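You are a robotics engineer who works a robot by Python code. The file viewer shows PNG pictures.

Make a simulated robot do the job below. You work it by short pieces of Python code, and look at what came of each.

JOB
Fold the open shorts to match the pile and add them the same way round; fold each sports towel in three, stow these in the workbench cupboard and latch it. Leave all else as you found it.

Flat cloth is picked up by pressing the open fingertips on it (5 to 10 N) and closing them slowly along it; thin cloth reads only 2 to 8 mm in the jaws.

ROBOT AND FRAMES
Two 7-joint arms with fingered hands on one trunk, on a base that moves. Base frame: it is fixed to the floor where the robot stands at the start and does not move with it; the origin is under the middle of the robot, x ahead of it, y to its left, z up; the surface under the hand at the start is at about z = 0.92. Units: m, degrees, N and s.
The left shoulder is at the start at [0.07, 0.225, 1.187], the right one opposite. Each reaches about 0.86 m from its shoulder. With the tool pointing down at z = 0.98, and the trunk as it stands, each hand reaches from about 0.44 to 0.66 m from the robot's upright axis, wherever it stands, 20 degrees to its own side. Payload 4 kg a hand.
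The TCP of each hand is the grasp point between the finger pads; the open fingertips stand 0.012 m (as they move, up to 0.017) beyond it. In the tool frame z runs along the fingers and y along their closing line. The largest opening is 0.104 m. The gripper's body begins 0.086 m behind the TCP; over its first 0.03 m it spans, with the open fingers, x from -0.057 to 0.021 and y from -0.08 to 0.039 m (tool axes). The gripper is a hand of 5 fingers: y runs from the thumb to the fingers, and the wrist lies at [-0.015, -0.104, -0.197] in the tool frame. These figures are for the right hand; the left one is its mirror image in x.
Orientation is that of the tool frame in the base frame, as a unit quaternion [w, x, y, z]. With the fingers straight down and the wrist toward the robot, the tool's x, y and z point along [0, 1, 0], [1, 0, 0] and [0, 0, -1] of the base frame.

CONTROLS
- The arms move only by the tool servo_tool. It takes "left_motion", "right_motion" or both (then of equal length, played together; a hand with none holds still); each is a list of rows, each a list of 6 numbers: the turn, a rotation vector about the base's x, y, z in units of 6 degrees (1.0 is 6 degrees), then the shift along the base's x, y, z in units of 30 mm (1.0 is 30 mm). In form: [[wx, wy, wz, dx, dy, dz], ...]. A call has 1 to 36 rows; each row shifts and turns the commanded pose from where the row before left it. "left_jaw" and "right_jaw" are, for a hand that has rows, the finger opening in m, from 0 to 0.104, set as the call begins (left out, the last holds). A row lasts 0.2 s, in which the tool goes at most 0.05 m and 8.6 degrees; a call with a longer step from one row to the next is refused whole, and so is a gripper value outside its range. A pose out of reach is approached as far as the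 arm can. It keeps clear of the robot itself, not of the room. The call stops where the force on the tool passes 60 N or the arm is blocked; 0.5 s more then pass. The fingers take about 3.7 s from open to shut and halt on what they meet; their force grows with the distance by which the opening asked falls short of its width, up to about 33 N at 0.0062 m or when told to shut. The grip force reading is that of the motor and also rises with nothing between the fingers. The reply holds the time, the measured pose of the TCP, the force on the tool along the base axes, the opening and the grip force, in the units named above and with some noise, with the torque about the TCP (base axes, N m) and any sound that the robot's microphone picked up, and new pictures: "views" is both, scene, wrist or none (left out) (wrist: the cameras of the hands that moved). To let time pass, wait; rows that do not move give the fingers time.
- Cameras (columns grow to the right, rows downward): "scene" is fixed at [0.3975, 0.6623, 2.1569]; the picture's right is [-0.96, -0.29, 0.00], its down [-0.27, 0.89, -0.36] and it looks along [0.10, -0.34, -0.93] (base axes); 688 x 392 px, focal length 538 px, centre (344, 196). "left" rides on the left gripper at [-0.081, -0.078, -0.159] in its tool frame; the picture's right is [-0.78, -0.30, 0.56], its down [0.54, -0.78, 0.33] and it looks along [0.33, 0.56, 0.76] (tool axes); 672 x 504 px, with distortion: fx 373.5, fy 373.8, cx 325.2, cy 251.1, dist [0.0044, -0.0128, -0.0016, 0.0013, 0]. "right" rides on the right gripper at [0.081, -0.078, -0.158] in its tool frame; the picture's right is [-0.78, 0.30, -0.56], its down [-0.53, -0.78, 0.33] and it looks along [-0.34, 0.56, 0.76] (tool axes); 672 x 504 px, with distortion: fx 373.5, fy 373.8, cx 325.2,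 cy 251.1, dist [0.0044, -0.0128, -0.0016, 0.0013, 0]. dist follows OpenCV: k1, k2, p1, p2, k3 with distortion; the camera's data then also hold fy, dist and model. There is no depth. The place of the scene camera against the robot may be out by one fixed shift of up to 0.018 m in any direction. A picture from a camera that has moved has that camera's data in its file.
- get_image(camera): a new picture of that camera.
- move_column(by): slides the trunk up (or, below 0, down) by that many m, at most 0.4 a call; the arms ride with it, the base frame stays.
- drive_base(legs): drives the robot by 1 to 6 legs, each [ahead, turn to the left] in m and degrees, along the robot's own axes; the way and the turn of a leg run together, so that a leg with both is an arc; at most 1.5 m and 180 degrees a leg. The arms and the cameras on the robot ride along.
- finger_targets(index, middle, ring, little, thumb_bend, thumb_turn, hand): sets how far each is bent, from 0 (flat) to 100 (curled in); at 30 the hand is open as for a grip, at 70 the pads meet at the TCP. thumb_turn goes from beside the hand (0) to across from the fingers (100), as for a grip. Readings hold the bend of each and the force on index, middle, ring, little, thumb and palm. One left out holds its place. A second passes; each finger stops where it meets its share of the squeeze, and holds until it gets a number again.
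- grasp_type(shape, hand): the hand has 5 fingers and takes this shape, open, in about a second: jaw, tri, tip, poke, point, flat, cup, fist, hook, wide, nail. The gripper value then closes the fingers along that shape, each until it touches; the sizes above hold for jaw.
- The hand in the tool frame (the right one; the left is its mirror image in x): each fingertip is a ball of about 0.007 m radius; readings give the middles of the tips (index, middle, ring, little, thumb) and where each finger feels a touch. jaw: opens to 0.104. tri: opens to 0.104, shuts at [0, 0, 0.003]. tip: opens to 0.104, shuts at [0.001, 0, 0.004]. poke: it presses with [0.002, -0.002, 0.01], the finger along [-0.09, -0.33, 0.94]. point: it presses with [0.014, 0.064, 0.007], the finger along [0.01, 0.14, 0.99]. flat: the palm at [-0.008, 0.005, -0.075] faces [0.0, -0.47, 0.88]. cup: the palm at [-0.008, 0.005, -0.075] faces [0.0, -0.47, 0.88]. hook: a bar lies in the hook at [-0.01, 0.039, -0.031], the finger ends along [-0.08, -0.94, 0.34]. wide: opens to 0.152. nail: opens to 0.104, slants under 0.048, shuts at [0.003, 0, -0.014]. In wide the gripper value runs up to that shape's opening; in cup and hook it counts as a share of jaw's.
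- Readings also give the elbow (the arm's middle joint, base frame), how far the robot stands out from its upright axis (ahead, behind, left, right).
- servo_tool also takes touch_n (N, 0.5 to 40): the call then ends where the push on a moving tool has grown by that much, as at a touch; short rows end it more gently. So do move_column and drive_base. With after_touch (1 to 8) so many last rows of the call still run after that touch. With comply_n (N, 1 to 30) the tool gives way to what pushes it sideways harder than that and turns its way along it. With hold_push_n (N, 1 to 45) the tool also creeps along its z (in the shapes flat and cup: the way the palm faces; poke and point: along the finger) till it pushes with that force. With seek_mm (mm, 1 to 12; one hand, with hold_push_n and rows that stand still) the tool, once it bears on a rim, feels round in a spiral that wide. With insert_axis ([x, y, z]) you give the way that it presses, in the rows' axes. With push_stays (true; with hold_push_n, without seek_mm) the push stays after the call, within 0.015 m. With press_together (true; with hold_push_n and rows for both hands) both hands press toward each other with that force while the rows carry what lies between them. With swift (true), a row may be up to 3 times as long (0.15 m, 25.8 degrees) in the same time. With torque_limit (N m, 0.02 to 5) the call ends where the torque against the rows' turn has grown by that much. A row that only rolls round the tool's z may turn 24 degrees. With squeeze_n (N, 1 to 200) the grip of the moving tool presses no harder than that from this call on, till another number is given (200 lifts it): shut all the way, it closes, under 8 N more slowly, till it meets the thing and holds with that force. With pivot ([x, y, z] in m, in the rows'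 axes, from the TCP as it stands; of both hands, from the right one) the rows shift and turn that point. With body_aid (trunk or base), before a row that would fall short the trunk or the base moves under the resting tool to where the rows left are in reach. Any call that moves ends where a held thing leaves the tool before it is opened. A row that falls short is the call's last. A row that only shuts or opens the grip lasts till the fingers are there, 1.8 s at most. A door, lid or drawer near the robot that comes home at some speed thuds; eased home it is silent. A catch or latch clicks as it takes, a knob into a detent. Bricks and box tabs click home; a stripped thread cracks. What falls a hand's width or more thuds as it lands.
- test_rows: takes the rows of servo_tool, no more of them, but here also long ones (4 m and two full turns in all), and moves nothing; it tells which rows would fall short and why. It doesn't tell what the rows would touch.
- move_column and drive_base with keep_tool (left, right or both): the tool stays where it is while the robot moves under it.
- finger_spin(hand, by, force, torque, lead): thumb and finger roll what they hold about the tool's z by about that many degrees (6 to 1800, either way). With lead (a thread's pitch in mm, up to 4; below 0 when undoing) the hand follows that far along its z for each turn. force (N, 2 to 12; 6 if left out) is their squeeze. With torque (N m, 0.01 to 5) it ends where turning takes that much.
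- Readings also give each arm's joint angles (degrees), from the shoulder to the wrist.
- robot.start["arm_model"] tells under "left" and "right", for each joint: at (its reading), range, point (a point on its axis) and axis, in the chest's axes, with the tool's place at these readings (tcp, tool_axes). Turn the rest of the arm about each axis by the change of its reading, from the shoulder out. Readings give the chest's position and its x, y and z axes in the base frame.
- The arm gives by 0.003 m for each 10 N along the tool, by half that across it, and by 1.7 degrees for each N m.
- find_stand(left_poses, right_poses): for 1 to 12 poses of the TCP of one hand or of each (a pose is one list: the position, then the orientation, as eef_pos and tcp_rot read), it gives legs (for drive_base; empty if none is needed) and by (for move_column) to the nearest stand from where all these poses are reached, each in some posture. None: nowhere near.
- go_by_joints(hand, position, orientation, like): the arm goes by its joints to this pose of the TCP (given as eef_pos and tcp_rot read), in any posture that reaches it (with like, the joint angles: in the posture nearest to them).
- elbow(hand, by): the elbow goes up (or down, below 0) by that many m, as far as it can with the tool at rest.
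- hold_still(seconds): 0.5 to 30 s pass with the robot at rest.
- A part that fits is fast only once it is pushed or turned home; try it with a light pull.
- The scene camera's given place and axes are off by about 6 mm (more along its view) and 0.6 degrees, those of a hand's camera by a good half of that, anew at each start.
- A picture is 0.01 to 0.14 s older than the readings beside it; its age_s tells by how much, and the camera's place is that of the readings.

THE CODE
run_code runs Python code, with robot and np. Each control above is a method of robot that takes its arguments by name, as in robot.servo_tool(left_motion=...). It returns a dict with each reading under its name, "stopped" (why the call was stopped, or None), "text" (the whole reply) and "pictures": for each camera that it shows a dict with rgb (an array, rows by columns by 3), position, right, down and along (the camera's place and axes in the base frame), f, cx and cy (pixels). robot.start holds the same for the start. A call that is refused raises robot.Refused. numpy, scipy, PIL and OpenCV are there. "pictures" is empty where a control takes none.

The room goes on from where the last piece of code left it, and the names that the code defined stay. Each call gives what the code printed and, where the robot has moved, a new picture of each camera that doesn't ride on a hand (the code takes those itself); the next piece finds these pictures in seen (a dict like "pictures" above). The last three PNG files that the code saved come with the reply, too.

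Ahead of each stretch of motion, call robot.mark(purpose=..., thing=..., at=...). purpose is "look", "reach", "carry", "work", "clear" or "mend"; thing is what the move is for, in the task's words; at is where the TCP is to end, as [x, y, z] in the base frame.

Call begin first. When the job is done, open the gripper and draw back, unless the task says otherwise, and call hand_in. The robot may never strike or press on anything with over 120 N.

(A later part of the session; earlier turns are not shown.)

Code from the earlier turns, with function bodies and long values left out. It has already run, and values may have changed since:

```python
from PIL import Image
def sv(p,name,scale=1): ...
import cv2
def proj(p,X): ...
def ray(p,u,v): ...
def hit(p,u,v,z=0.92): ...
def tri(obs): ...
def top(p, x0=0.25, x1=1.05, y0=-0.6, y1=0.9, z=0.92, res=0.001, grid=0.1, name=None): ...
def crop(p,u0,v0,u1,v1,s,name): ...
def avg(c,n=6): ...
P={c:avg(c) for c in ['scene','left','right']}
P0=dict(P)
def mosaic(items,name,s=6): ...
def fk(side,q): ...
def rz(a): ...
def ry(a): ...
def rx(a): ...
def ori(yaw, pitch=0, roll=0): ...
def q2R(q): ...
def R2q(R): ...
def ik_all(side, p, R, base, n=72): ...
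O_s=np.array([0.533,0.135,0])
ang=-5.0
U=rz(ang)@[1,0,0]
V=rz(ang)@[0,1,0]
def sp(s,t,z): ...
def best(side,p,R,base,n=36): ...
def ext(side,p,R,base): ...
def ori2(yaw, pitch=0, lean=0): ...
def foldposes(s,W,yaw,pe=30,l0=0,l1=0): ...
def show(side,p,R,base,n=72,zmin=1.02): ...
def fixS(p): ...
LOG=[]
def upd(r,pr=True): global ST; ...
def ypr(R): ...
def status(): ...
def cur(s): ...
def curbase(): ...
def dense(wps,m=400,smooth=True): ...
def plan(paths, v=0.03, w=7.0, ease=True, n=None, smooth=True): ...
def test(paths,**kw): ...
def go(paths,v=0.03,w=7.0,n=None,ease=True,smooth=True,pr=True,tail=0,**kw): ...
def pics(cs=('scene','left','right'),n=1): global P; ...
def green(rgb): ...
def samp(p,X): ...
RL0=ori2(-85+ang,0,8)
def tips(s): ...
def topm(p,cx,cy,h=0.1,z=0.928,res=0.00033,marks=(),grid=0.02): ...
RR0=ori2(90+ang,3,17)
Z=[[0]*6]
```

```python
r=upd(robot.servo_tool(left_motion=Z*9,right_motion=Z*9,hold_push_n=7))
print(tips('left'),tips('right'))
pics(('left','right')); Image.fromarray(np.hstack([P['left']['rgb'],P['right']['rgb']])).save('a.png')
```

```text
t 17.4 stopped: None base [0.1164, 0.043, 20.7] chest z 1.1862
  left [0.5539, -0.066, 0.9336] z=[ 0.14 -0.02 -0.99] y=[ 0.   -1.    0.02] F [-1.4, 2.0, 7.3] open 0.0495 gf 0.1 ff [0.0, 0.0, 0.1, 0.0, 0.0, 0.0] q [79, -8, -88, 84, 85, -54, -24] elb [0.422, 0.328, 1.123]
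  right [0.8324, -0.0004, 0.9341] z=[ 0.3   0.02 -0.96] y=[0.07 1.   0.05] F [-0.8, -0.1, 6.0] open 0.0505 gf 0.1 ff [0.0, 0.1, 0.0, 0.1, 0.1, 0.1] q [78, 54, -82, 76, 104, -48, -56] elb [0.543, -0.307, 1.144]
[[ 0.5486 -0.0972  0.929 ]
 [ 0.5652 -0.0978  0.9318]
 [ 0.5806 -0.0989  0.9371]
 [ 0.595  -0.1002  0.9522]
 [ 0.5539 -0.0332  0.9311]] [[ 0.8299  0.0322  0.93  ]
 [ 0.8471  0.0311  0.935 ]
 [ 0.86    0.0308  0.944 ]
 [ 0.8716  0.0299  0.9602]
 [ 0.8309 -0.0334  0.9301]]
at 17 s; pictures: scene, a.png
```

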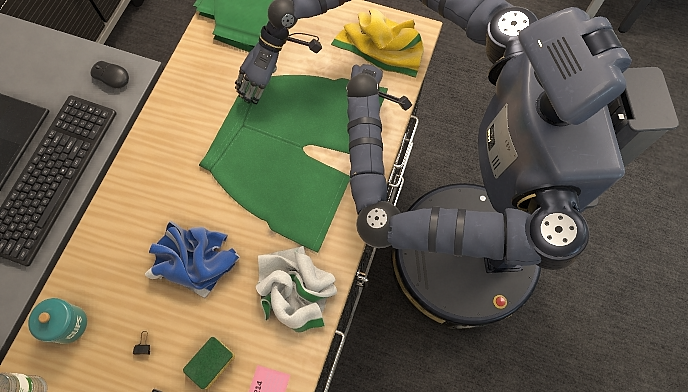

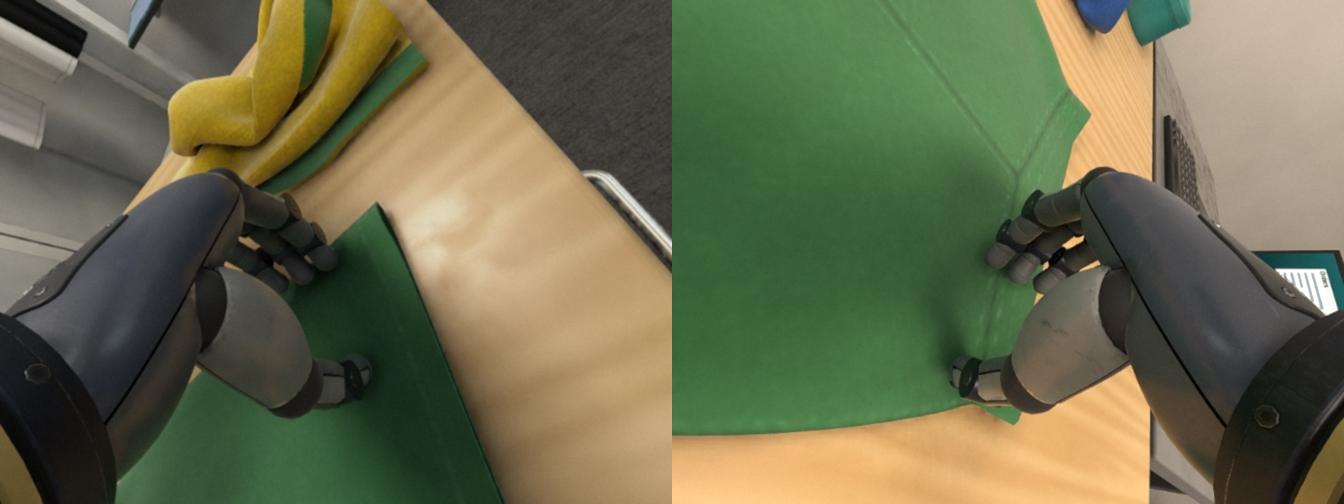

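```python
robot.mark(purpose='work',thing='open shorts, pinch the side seam',at=[0.555,-0.05,0.934])
d=V*0.016/8/0.03
rows=[[0,0,0,d[0],d[1],0]]*8+Z*5
r=upd(robot.servo_tool(left_motion=rows,right_motion=rows,left_jaw=0.0,right_jaw=0.0,hold_push_n=7))
print(tips('left'),tips('right'))
pics(('left','right')); Image.fromarray(np.hstack([P['left']['rgb'],P['right']['rgb']])).save('a.png')
```

```text
t 20.3 stopped: None base [0.1164, 0.043, 20.7] chest z 1.1862
  left [0.5565, -0.0495, 0.9348] z=[ 0.15 -0.01 -0.99] y=[ 0.01 -1.    0.01] F [1.4, 0.1, 8.7] open 0.0 gf 33.4 ff [0.0, 0.1, 0.0, 0.1, 0.1, 0.0] q [79, -6, -88, 86, 85, -54, -24] elb [0.42, 0.342, 1.123]
  right [0.8347, 0.0156, 0.9345] z=[ 0.3   0.03 -0.95] y=[0.08 1.   0.05] F [0.2, -2.7, 7.6] open 0.0 gf 33.1 ff [0.0, 0.0, 0.1, 0.0, 0.0, 0.0] q [78, 52, -82, 76, 103, -47, -55] elb [0.549, -0.297, 1.142]
[[ 0.5503 -0.0533  0.9301]
 [ 0.5651 -0.0544  0.9318]
 [ 0.5839 -0.0492  0.9382]
 [ 0.5967 -0.0512  0.9535]
 [ 0.5567 -0.0395  0.9307]] [[0.8308 0.019  0.9296]
 [0.8451 0.0185 0.9334]
 [0.8606 0.0126 0.9412]
 [0.8705 0.0135 0.9585]
 [0.8342 0.0049 0.9293]]
at 20 s; pictures: scene, a.png
```

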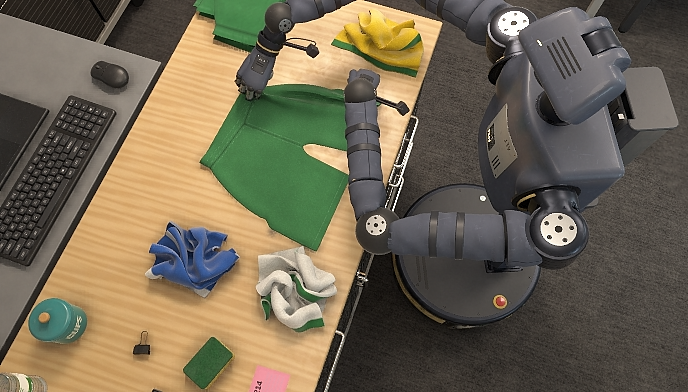

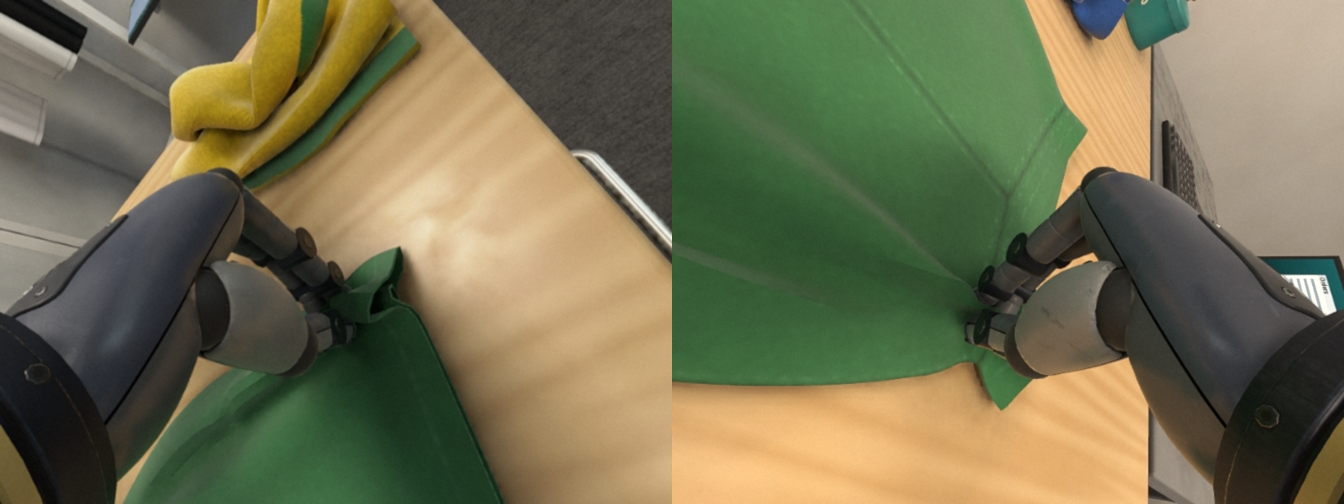

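```python
def hands(name='a.png',n=1,sc=1):
    pics(('scene','left','right'),n); im=Image.fromarray(np.hstack([P['left']['rgb'],P['right']['rgb']]))
    if sc!=1: im=im.resize((int(im.width*sc),int(im.height*sc)),Image.BICUBIC)
    im.save(name)
def st_of(p): d=np.array(p)-O_s; return round(float(d@U),3),round(float(d@V),3)
print(st_of(cur('left')[0]),st_of(cur('right')[0]))
sL,tL=st_of(cur('left')[0]); sR,tR=st_of(cur('right')[0])
robot.mark(purpose='work',thing='open shorts, fold right half over left half',at=sp(sL,0.21,0.955).tolist())
go({'left':[(sp(sL,tL+0.005,0.97),RL0),(sp(sL,-0.145,1.03),ori2(-85+ang,4,8))],
    'right':[(sp(sR,tR+0.003,0.96),RR0),(sp(sR,-0.075,1.0),ori2(90+ang,0,19))]},v=0.015)
hands()
```

```text
(0.039, -0.182) (0.311, -0.093)
t 22.5 stopped: None base [0.1164, 0.043, 20.7] chest z 1.1886
  left [0.5592, -0.0122, 1.026] z=[ 0.13 -0.08 -0.99] y=[-0.01 -1.    0.08] F [-0.5, -0.6, -2.0] open 0.0 gf 32.8 ff [0.1, 0.1, 0.1, 0.1, 0.0, 0.0] q [86, 1, -81, 90, 97, -58, -28] elb [0.414, 0.383, 1.169]
  right [0.8376, 0.0326, 0.9956] z=[ 0.32 -0.02 -0.95] y=[0.08 1.   0.01] F [-1.4, 0.4, 0.8] open 0.0 gf 33.3 ff [0.0, 0.0, 0.0, 0.0, 0.1, 0.1] q [85, 49, -82, 77, 98, -54, -47] elb [0.557, -0.285, 1.171]
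at 23 s; pictures: scene, a.png
```

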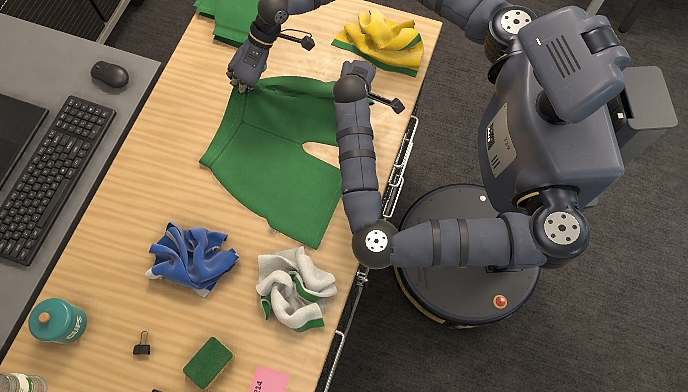

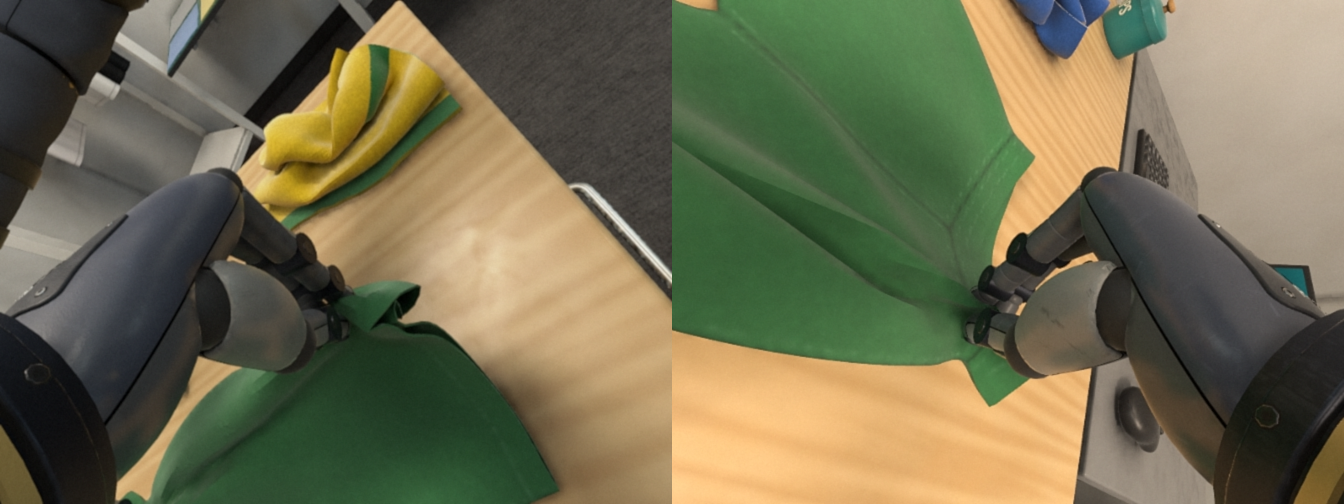

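```python
pl=[(sp(sL,-0.07,1.07),ori2(-85+ang,12,7)),(sp(sL,0.01,1.085),ori2(-86+ang,22,6)),(sp(sL,0.09,1.06),ori2(-87+ang,32,5)),(sp(sL,0.145,1.01),ori2(-88+ang,40,5)),(sp(sL,0.172,0.958),ori2(-88+ang,45,5))]
pr=[(sp(sR,-0.04,1.012),ori2(90+ang,-8,20)),(sp(sR,0.0,1.015),ori2(90+ang,-16,21)),(sp(sR,0.04,1.005),ori2(90+ang,-25,22)),(sp(sR,0.07,0.982),ori2(90+ang,-33,23)),(sp(sR,0.088,0.96),ori2(90+ang,-38,24))]
r=test({'left':pl,'right':pr},v=0.02)
if 'every row' in r['text']:
    go({'left':pl,'right':pr},v=0.02); hands()
```

```text
22 rows: every row is in reach
left fingertips at the last pose, as now bent (base frame): [[0.579, 0.297, 0.957], [0.597, 0.295, 0.959], [0.614, 0.301, 0.96], [0.628, 0.308, 0.972], [0.589, 0.306, 0.951]]
right fingertips at the last pose, as now bent (base frame): [[0.847, 0.196, 0.952], [0.86, 0.194, 0.959], [0.875, 0.192, 0.97], [0.886, 0.2, 0.985], [0.847, 0.185, 0.962]]
t 28.0 stopped: None base [0.1164, 0.043, 20.7] chest z 1.1868
  left [0.5867, 0.3026, 0.9582] z=[ 0.03 -0.71 -0.7 ] y=[-0.1  -0.7   0.71] F [-0.1, -1.1, 1.9] open 0.0 gf 33.1 ff [0.0, 0.0, 0.1, 0.1, 0.0, 0.0] q [58, 27, -53, 57, 138, -92, -95] elb [0.296, 0.499, 1.036]
  right [0.8476, 0.1923, 0.9591] z=[ 0.27 -0.64 -0.72] y=[ 0.32  0.76 -0.56] F [0.2, 1.5, 3.9] open 0.0 gf 32.9 ff [0.0, 0.0, 0.0, 0.0, 0.0, 0.0] q [89, -12, -98, 8, 79, -72, -41] elb [0.527, 0.052, 1.177]
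at 28 s; pictures: scene, a.png
```

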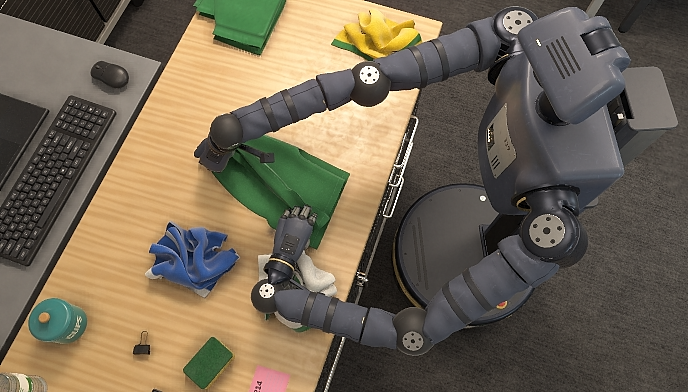

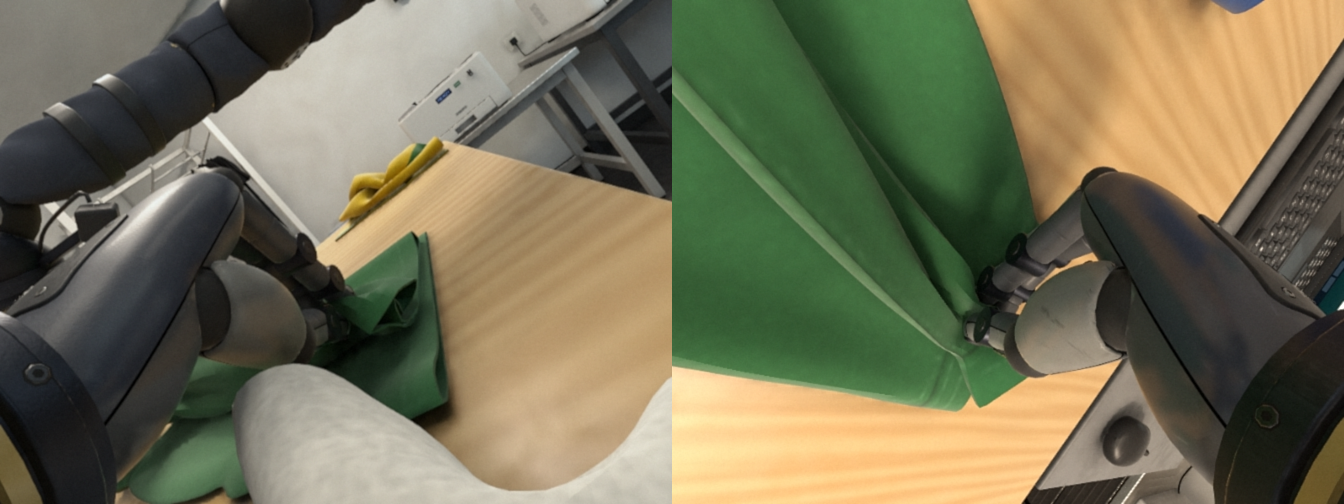

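```python
pics(n=3)
top(P['scene'],0.42,1.0,-0.05,0.5,z=0.945,res=0.0006,grid=0.05,name='a.png');
crop(P['left'],200,200,500,504,3,'b.png'); sv(P['right'],'c.png',1.5)
```

```text
at 28 s; pictures: a.png, b.png, c.png
```

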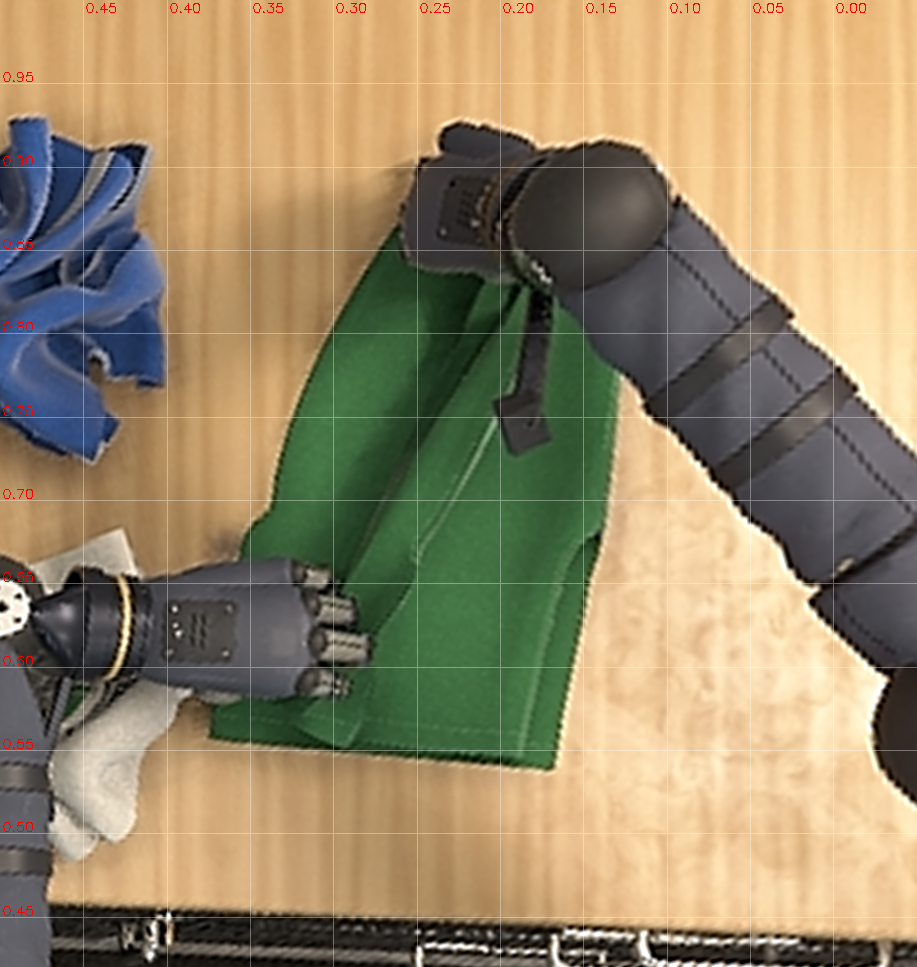

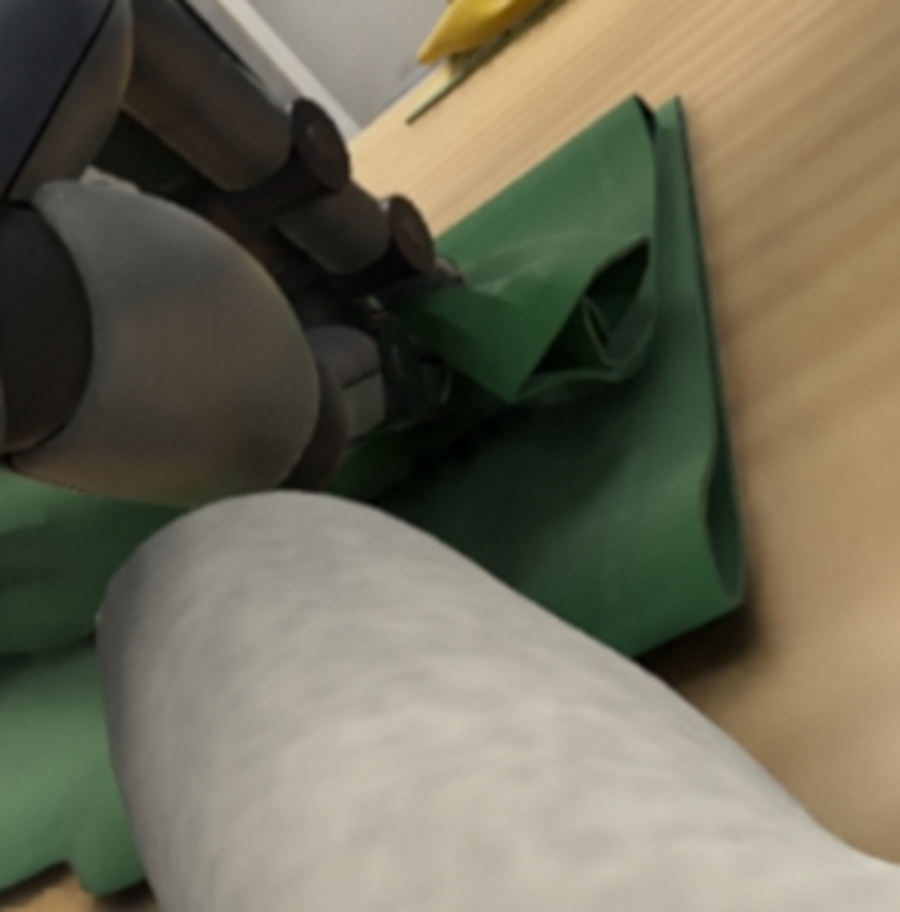

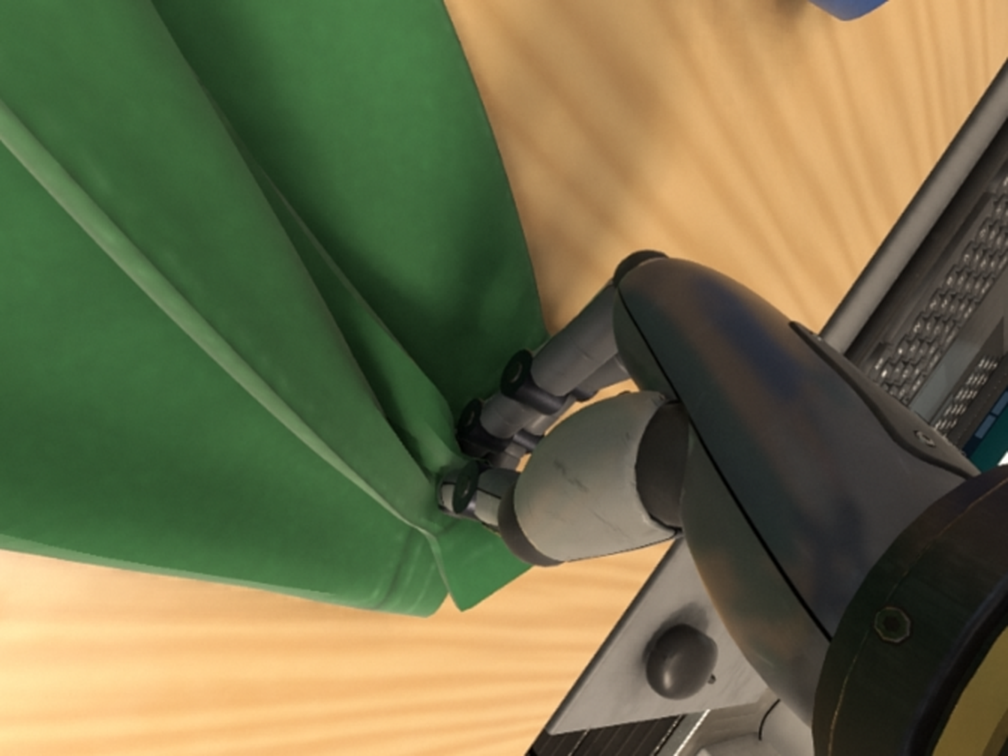

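```python
pL,RL=cur('left'); pR,RR=cur('right')
go({'left':[(pL-V*0.018+[0,0,0.002],RL)],'right':[(pR-V*0.006,RR)]},v=0.008,pr=False)
pL,RL=cur('left'); pR,RR=cur('right')
robot.mark(purpose='clear',thing='open shorts',at=(pL+V*0.05+[0,0,0.1]).tolist())
go({'left':[(pL+[0,0,0.004],RL)],'right':[(pR+[0,0,0.004],RR)]},n=5,ease=False,left_jaw=0.03,right_jaw=0.03)
hands('a.png')
```

```text
t 31.7 stopped: None base [0.1164, 0.043, 20.7] chest z 1.1858
  left [0.5851, 0.2845, 0.9643] z=[ 0.03 -0.71 -0.7 ] y=[-0.1  -0.7   0.71] F [0.3, -0.2, 0.8] open 0.0314 gf 0.0 ff [0.0, 0.0, 0.0, 0.0, 0.0, 0.0] q [57, 27, -53, 61, 137, -89, -93] elb [0.294, 0.498, 1.031]
  right [0.8489, 0.1869, 0.9642] z=[ 0.27 -0.64 -0.72] y=[ 0.32  0.76 -0.56] F [0.7, 0.9, 1.9] open 0.031 gf 0.1 ff [0.1, 0.0, 0.1, 0.0, 0.0, 0.0] q [90, -8, -98, 16, 78, -73, -37] elb [0.541, 0.031, 1.182]
at 32 s; pictures: scene, a.png
```

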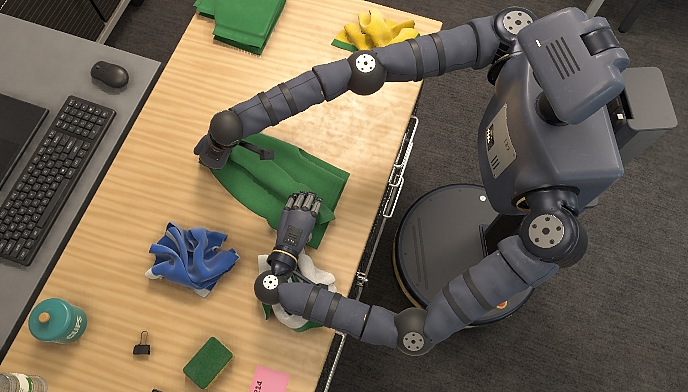

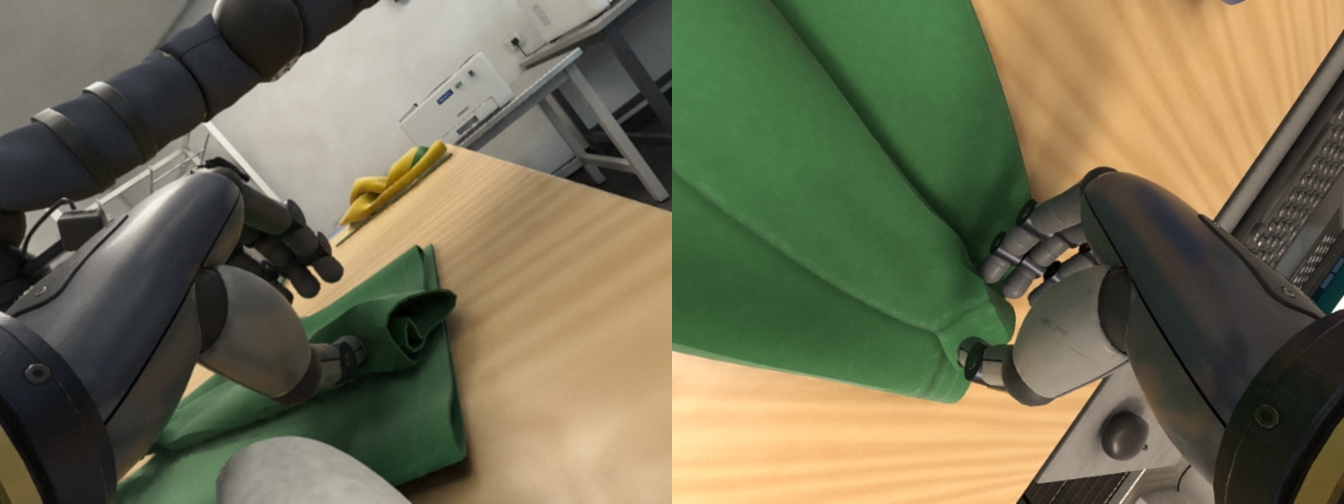

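```python
pL,RL=cur('left'); pR,RR=cur('right')
robot.mark(purpose='mend',thing='open shorts, flap on the side seam',at=sp(0.05,0.08,1.02).tolist())
pl=[(pL+[0,0.01,0.045],ori2(-88+ang,30,5)),(sp(0.05,0.09,1.02),ori2(-88+ang,0,5))]
pr=[(pR+[0,0.0,0.04],ori2(90+ang,-25,22)),(sp(0.29,0.03,1.02),ori2(90+ang,5,18))]
r=test({'left':pl,'right':pr},v=0.025)
if 'every row' in r['text']:
    go({'left':pl,'right':pr},v=0.025); hands(n=2)
    top(P['scene'],0.42,1.0,-0.05,0.5,z=0.935,res=0.0006,grid=0.05,name='b.png');
```

```text
9 rows: every row is in reach
left fingertips at the last pose, as now bent (base frame): [[0.584, 0.199, 1.016], [0.601, 0.198, 1.017], [0.616, 0.196, 1.023], [0.631, 0.194, 1.036], [0.592, 0.244, 1.017]]
right fingertips at the last pose, as now bent (base frame): [[0.821, 0.163, 1.016], [0.837, 0.162, 1.021], [0.851, 0.16, 1.029], [0.862, 0.16, 1.046], [0.824, 0.118, 1.015]]
t 34.1 stopped: None base [0.1164, 0.043, 20.7] chest z 1.1867
  left [0.5907, 0.2203, 1.0198] z=[ 0.09 -0.01 -1.  ] y=[-0.05 -1.    0.01] F [-0.4, 2.0, -0.1] open 0.0314 gf 0.0 ff [0.0, 0.1, 0.0, 0.0, 0.1, 0.0] q [81, 24, -71, 86, 108, -79, -55] elb [0.346, 0.497, 1.143]
  right [0.8246, 0.1398, 1.0204] z=[ 0.31  0.06 -0.95] y=[0.06 0.99 0.08] F [0.8, 0.6, 1.3] open 0.031 gf 0.0 ff [0.0, 0.0, 0.1, 0.0, 0.0, 0.1] q [82, 37, -72, 73, 89, -56, -39] elb [0.58, -0.217, 1.152]
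at 34 s; pictures: scene, a.png, b.png
```

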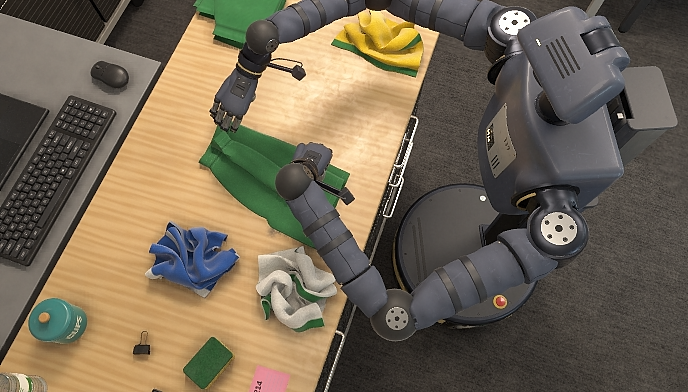

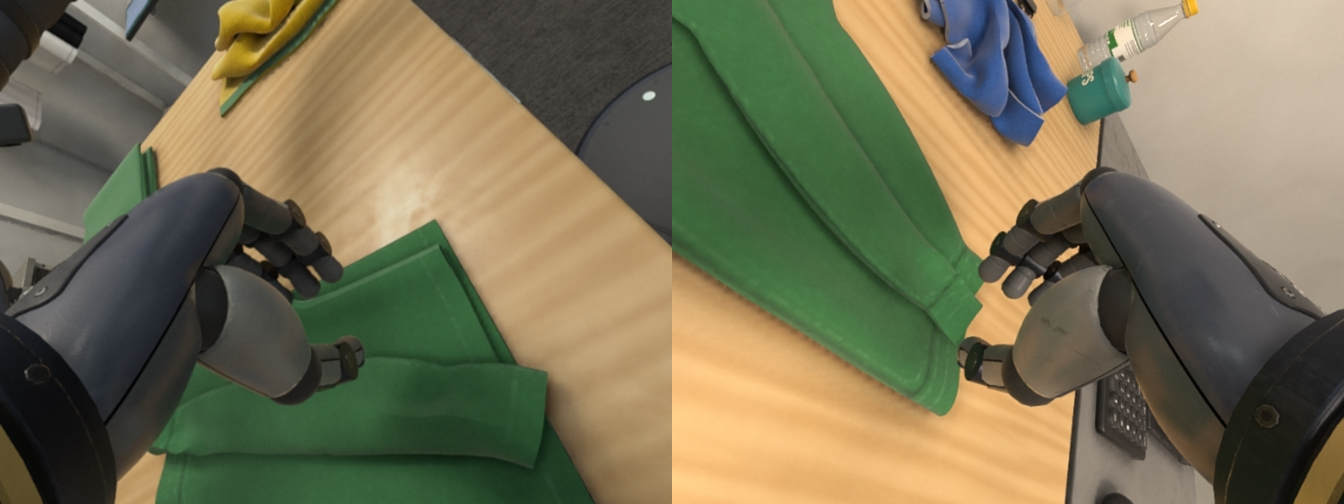

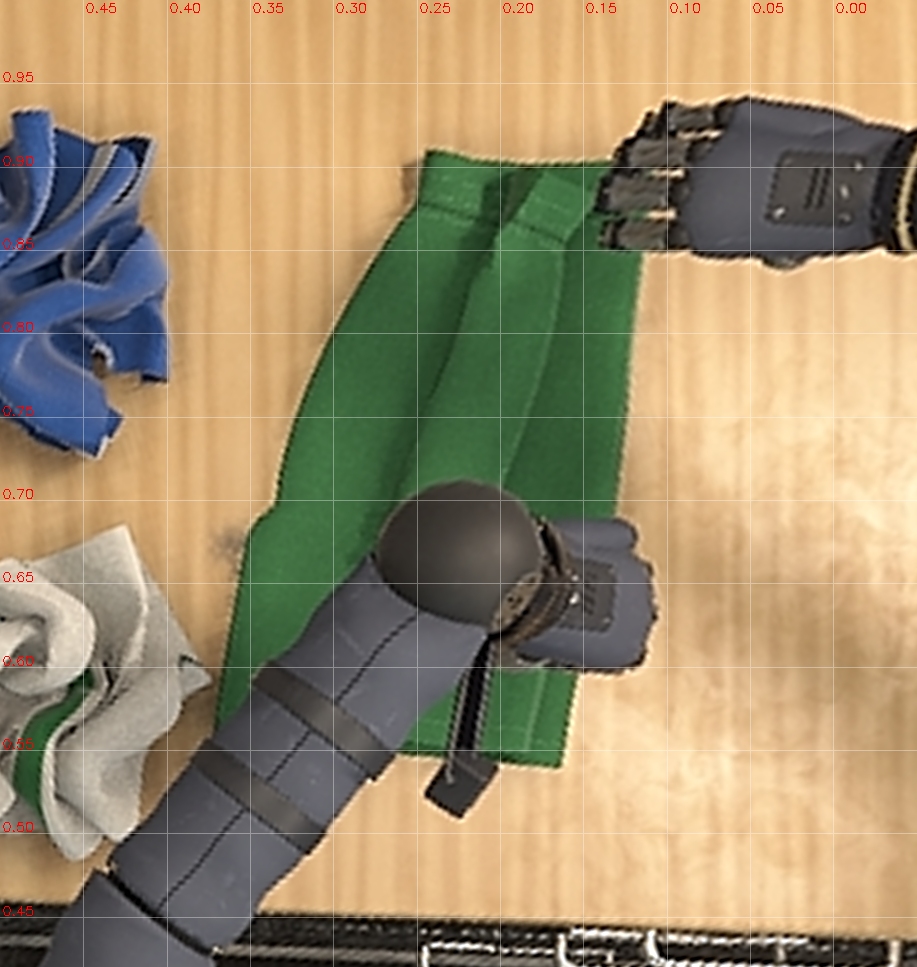

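```python
a=top(P['left'],0.48,0.95,0.08,0.42,z=0.938,res=0.0005,grid=0.05); b=top(P['right'],0.48,0.95,0.08,0.42,z=0.938,res=0.0005,grid=0.05)
Image.fromarray(np.hstack([a,b])).save('a.png')
print(tri([(P['left'],168,420),(P['right'],690-672,27)]))
```

```text
(array([0.68693865, 0.19443977, 1.02226837]), [0.03858256953754571, 0.038582569537545616])
at 34 s; pictures: a.png
```

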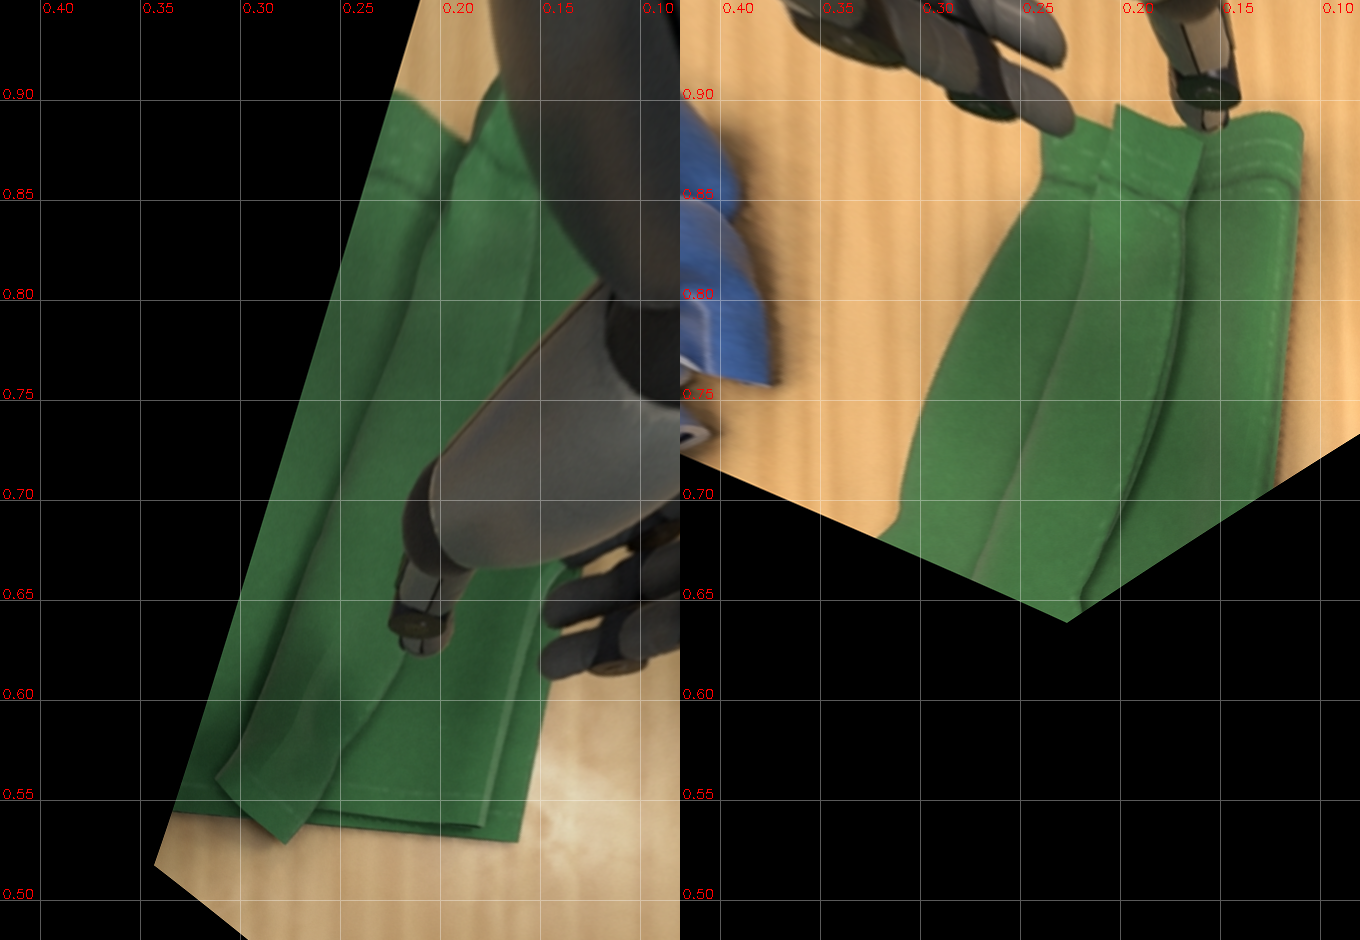

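```python
TIP={'lf':np.array([0.002,0.0585,0.003]),'rf':np.array([-0.002,0.0585,0.003]),'th':np.array([0,-0.0595,0.0023])}
def at(tip,p,R): return (np.array(p)-R@TIP[tip],R)
nrm=np.array([0.3,0.954,0])
RLs=ori2(-105,-30,6); RRs=ori2(75,28,15)
a0=np.array([0.585,0.212,0.939]); b0=np.array([0.795,0.143,0.939])
up=np.array([0,0,1.])
pl=[at('lf',a0+up*0.04,RLs),at('lf',a0,RLs)]; pr=[at('th',b0+up*0.04,RRs),at('th',b0,RRs)]
pl2=[at('lf',a0+nrm*0.07+up*0.002,RLs),at('lf',a0+nrm*0.145+up*0.001,RLs)]; pr2=[at('th',b0+nrm*0.07+up*0.002,RRs),at('th',b0+nrm*0.14+up*0.001,RRs)]
r=test({'left':pl+pl2,'right':pr+pr2},v=0.025)
for p,R in pl+pl2: show('left',p,R,curbase())
```

```text
15 rows: every row is in reach
left fingertips at the last pose, as now bent (base frame): [[0.627, 0.384, 0.957], [0.644, 0.379, 0.959], [0.658, 0.373, 0.964], [0.671, 0.362, 0.975], [0.641, 0.42, 0.982]]
right fingertips at the last pose, as now bent (base frame): [[0.84, 0.35, 0.977], [0.856, 0.345, 0.981], [0.87, 0.34, 0.988], [0.879, 0.332, 1.003], [0.841, 0.309, 0.957]]
left [0.592 0.26  1.011] ext 0.482 m 40 [ 106.   18. -102.   90.  -73.   75.  122.] elb [0.36 0.47 1.27]
left [0.592 0.26  1.011] ext 0.482 m 40 [ 106.   18. -102.   90.  107.  -75.  -58.] elb [0.36 0.47 1.27]
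left [0.592 0.26  0.971] ext 0.480 m 41 [ 101.   18. -104.   90.  -78.   72.  123.] elb [0.37 0.47 1.24]
left [0.592 0.26  0.971] ext 0.480 m 41 [ 101.   18. -104.   90.  102.  -72.  -57.] elb [0.37 0.47 1.24]
left [0.613 0.327 0.973] ext 0.502 m 41 [ 100.   23. -103.   84.  -77.   74.  112.] elb [0.35 0.49 1.24]
left [0.613 0.327 0.973] ext 0.502 m 41 [ 100.   23. -103.   84.  103.  -74.  -68.] elb [0.35 0.49 1.24]
left [0.636 0.399 0.972] ext 0.534 m 40 [ 101.   26. -107.   74.  -72.   74.   99.] elb [0.34 0.5  1.24]
left [0.636 0.399 0.972] ext 0.534 m 40 [ 101.   26. -107.   74.  108.  -74.  -81.] elb [0.34 0.5  1.24]
at 34 s; pictures: scene
```

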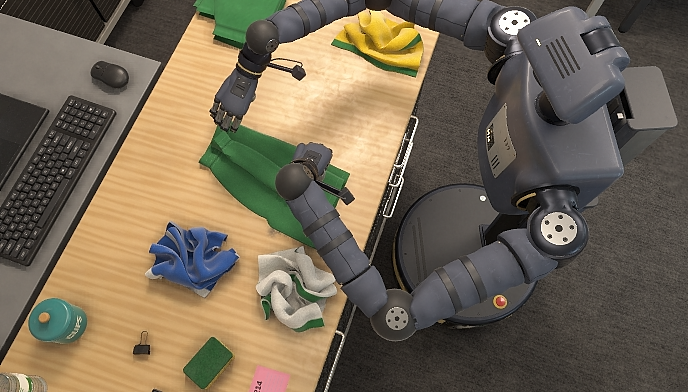

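```python
robot.mark(purpose='mend',thing='open shorts, sweep the flap flat',at=pl2[-1][0].tolist())
go({'left':pl,'right':pr},n=13,left_jaw=0.104,right_jaw=0.104,pr=False)
go({'left':pl2[:1],'right':pr2[:1]},v=0.012)
print(tips('left'),tips('right'))
hands()
```

```text
t 39.7 stopped: None base [0.1164, 0.043, 20.7] chest z 1.1866
  left [0.6129, 0.3271, 0.9735] z=[ 0.22  0.47 -0.85] y=[-0.17 -0.84 -0.51] F [-0.9, -0.4, -1.7] open 0.0964 gf 0.1 ff [0.1, 0.0, 0.0, 0.0, 0.0, 0.0] q [87, 24, -84, 84, 90, -87, -66] elb [0.349, 0.497, 1.172]
  right [0.8209, 0.2597, 0.9724] z=[ 0.34  0.44 -0.83] y=[0.09 0.87 0.49] F [-0.2, -2.8, 1.1] open 0.0947 gf 0.1 ff [0.0, 0.0, 0.0, 0.1, 0.1, 0.0] q [68, 27, -67, 68, 93, -28, -44] elb [0.571, -0.169, 1.079]
[[0.5987 0.2806 0.9408]
 [0.614  0.2763 0.9416]
 [0.6297 0.2696 0.9463]
 [0.6408 0.2626 0.965 ]
 [0.6233 0.3773 1.0012]] [[0.8206 0.3121 0.997 ]
 [0.838  0.3102 1.0007]
 [0.8528 0.3037 1.0089]
 [0.8597 0.2894 1.0266]
 [0.8149 0.2086 0.9424]]
at 42 s; pictures: scene, a.png
```

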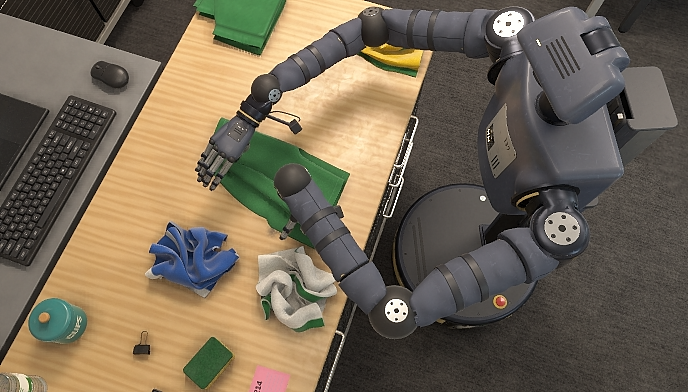

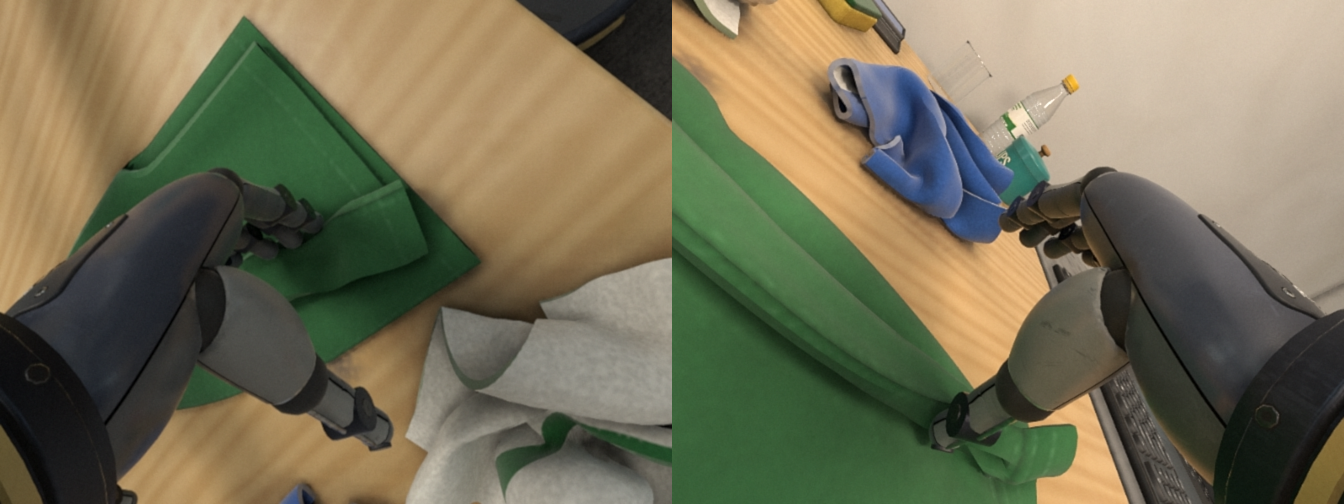

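```python
pl3=[at('lf',a0+nrm*0.125-up*0.001,RLs),at('lf',a0+nrm*0.17-up*0.001,RLs)]; pr3=[at('th',b0+nrm*0.12-up*0.001,RRs),at('th',b0+nrm*0.165-up*0.001,RRs)]
go({'left':pl3,'right':pr3},v=0.014)
hands()
```

```text
t 46.3 stopped: None base [0.1164, 0.043, 20.7] chest z 1.1868
  left [0.6434, 0.4234, 0.9707] z=[ 0.22  0.47 -0.85] y=[-0.18 -0.84 -0.51] F [-1.1, -0.5, -1.6] open 0.096 gf 0.0 ff [0.1, 0.0, 0.0, 0.0, 0.0, 0.0] q [87, 27, -83, 70, 91, -88, -84] elb [0.338, 0.509, 1.174]
  right [0.85, 0.3511, 0.9691] z=[ 0.35  0.43 -0.83] y=[0.1  0.87 0.49] F [0.7, 0.4, 2.0] open 0.0947 gf 0.1 ff [0.0, 0.0, 0.0, 0.0, 0.0, 0.1] q [72, 5, -60, 36, 99, -31, -62] elb [0.56, -0.043, 1.093]
at 49 s; pictures: scene, a.png
```

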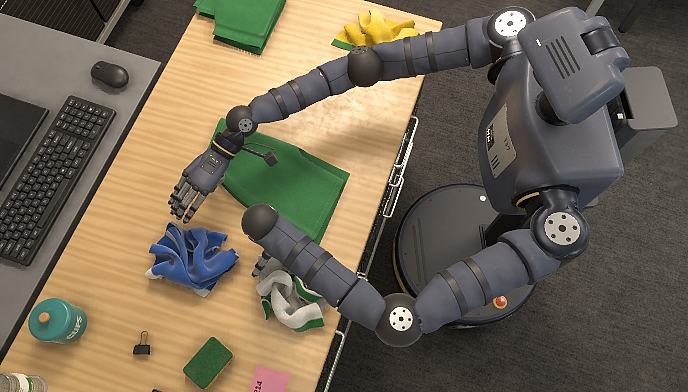

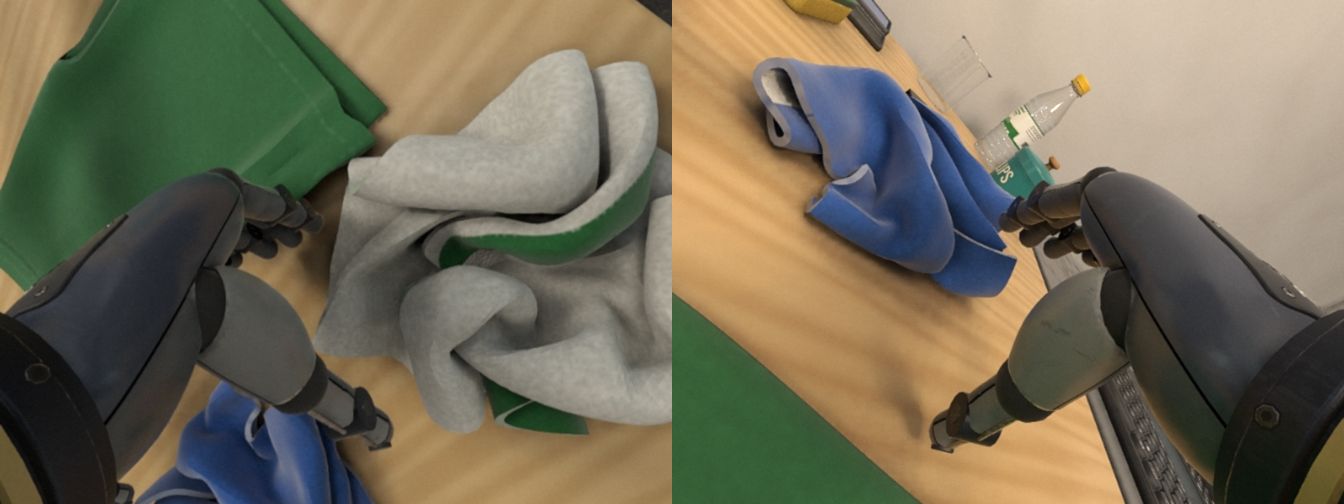

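```python
pL,RL=cur('left'); pR,RR=cur('right')
RLh=ori(-12,0,0); RRw=ori2(85,3,14)
H=np.array([0.59,0.27,1.02]); W=np.array([0.86,0.178,1.02])
robot.mark(purpose='reach',thing='shorts, hems and waistband',at=[0.59,0.27,0.937])
pl=[(pL+[-0.005,-0.01,0.055],ori2(-90,-22,5)),(H,RLh)]
pr=[(pR+[0,-0.02,0.045],ori2(78,20,15)),(W,RRw)]
r=test({'left':pl,'right':pr},v=0.03)
if 'every row' in r['text']:
    go({'left':pl,'right':pr},v=0.03,left_jaw=0.045,right_jaw=0.045); hands(n=2)
    top(P['scene'],0.42,1.0,-0.05,0.5,z=0.935,res=0.0006,grid=0.05,name='b.png');
    a=top(P['left'],0.48,0.95,0.08,0.42,z=0.933,res=0.0005,grid=0.05); b=top(P['right'],0.48,0.95,0.08,0.42,z=0.936,res=0.0005,grid=0.05)
    Image.fromarray(np.hstack([a,b])).save('c.png')
```

```text
16 rows: every row is in reach
left fingertips at the last pose, as now bent (base frame): [[0.646, 0.252, 1.017], [0.651, 0.268, 1.016], [0.654, 0.285, 1.02], [0.652, 0.3, 1.037], [0.533, 0.282, 1.018]]
right fingertips at the last pose, as now bent (base frame): [[0.859, 0.236, 1.02], [0.876, 0.236, 1.023], [0.892, 0.234, 1.031], [0.901, 0.229, 1.053], [0.856, 0.119, 1.016]]
t 53.3 stopped: None base [0.1164, 0.043, 20.7] chest z 1.1869
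  left [0.5909, 0.2701, 1.0199] z=[-0.  0. -1.] y=[ 0.98 -0.2  -0.  ] F [-1.4, 0.8, 0.4] open 0.0449 gf 0.0 ff [0.1, 0.1, 0.0, 0.1, 0.0, 0.1] q [87, 36, -81, 112, 65, -71, 46] elb [0.298, 0.545, 1.177]
  right [0.8597, 0.178, 1.02] z=[ 0.25  0.04 -0.97] y=[0.08 0.99 0.06] F [0.1, -1.0, 1.8] open 0.0436 gf 0.0 ff [0.0, 0.1, 0.0, 0.0, 0.0, 0.0] q [84, 24, -72, 51, 93, -60, -47] elb [0.589, -0.142, 1.164]
at 53 s; pictures: scene, a.png, b.png, c.png
```

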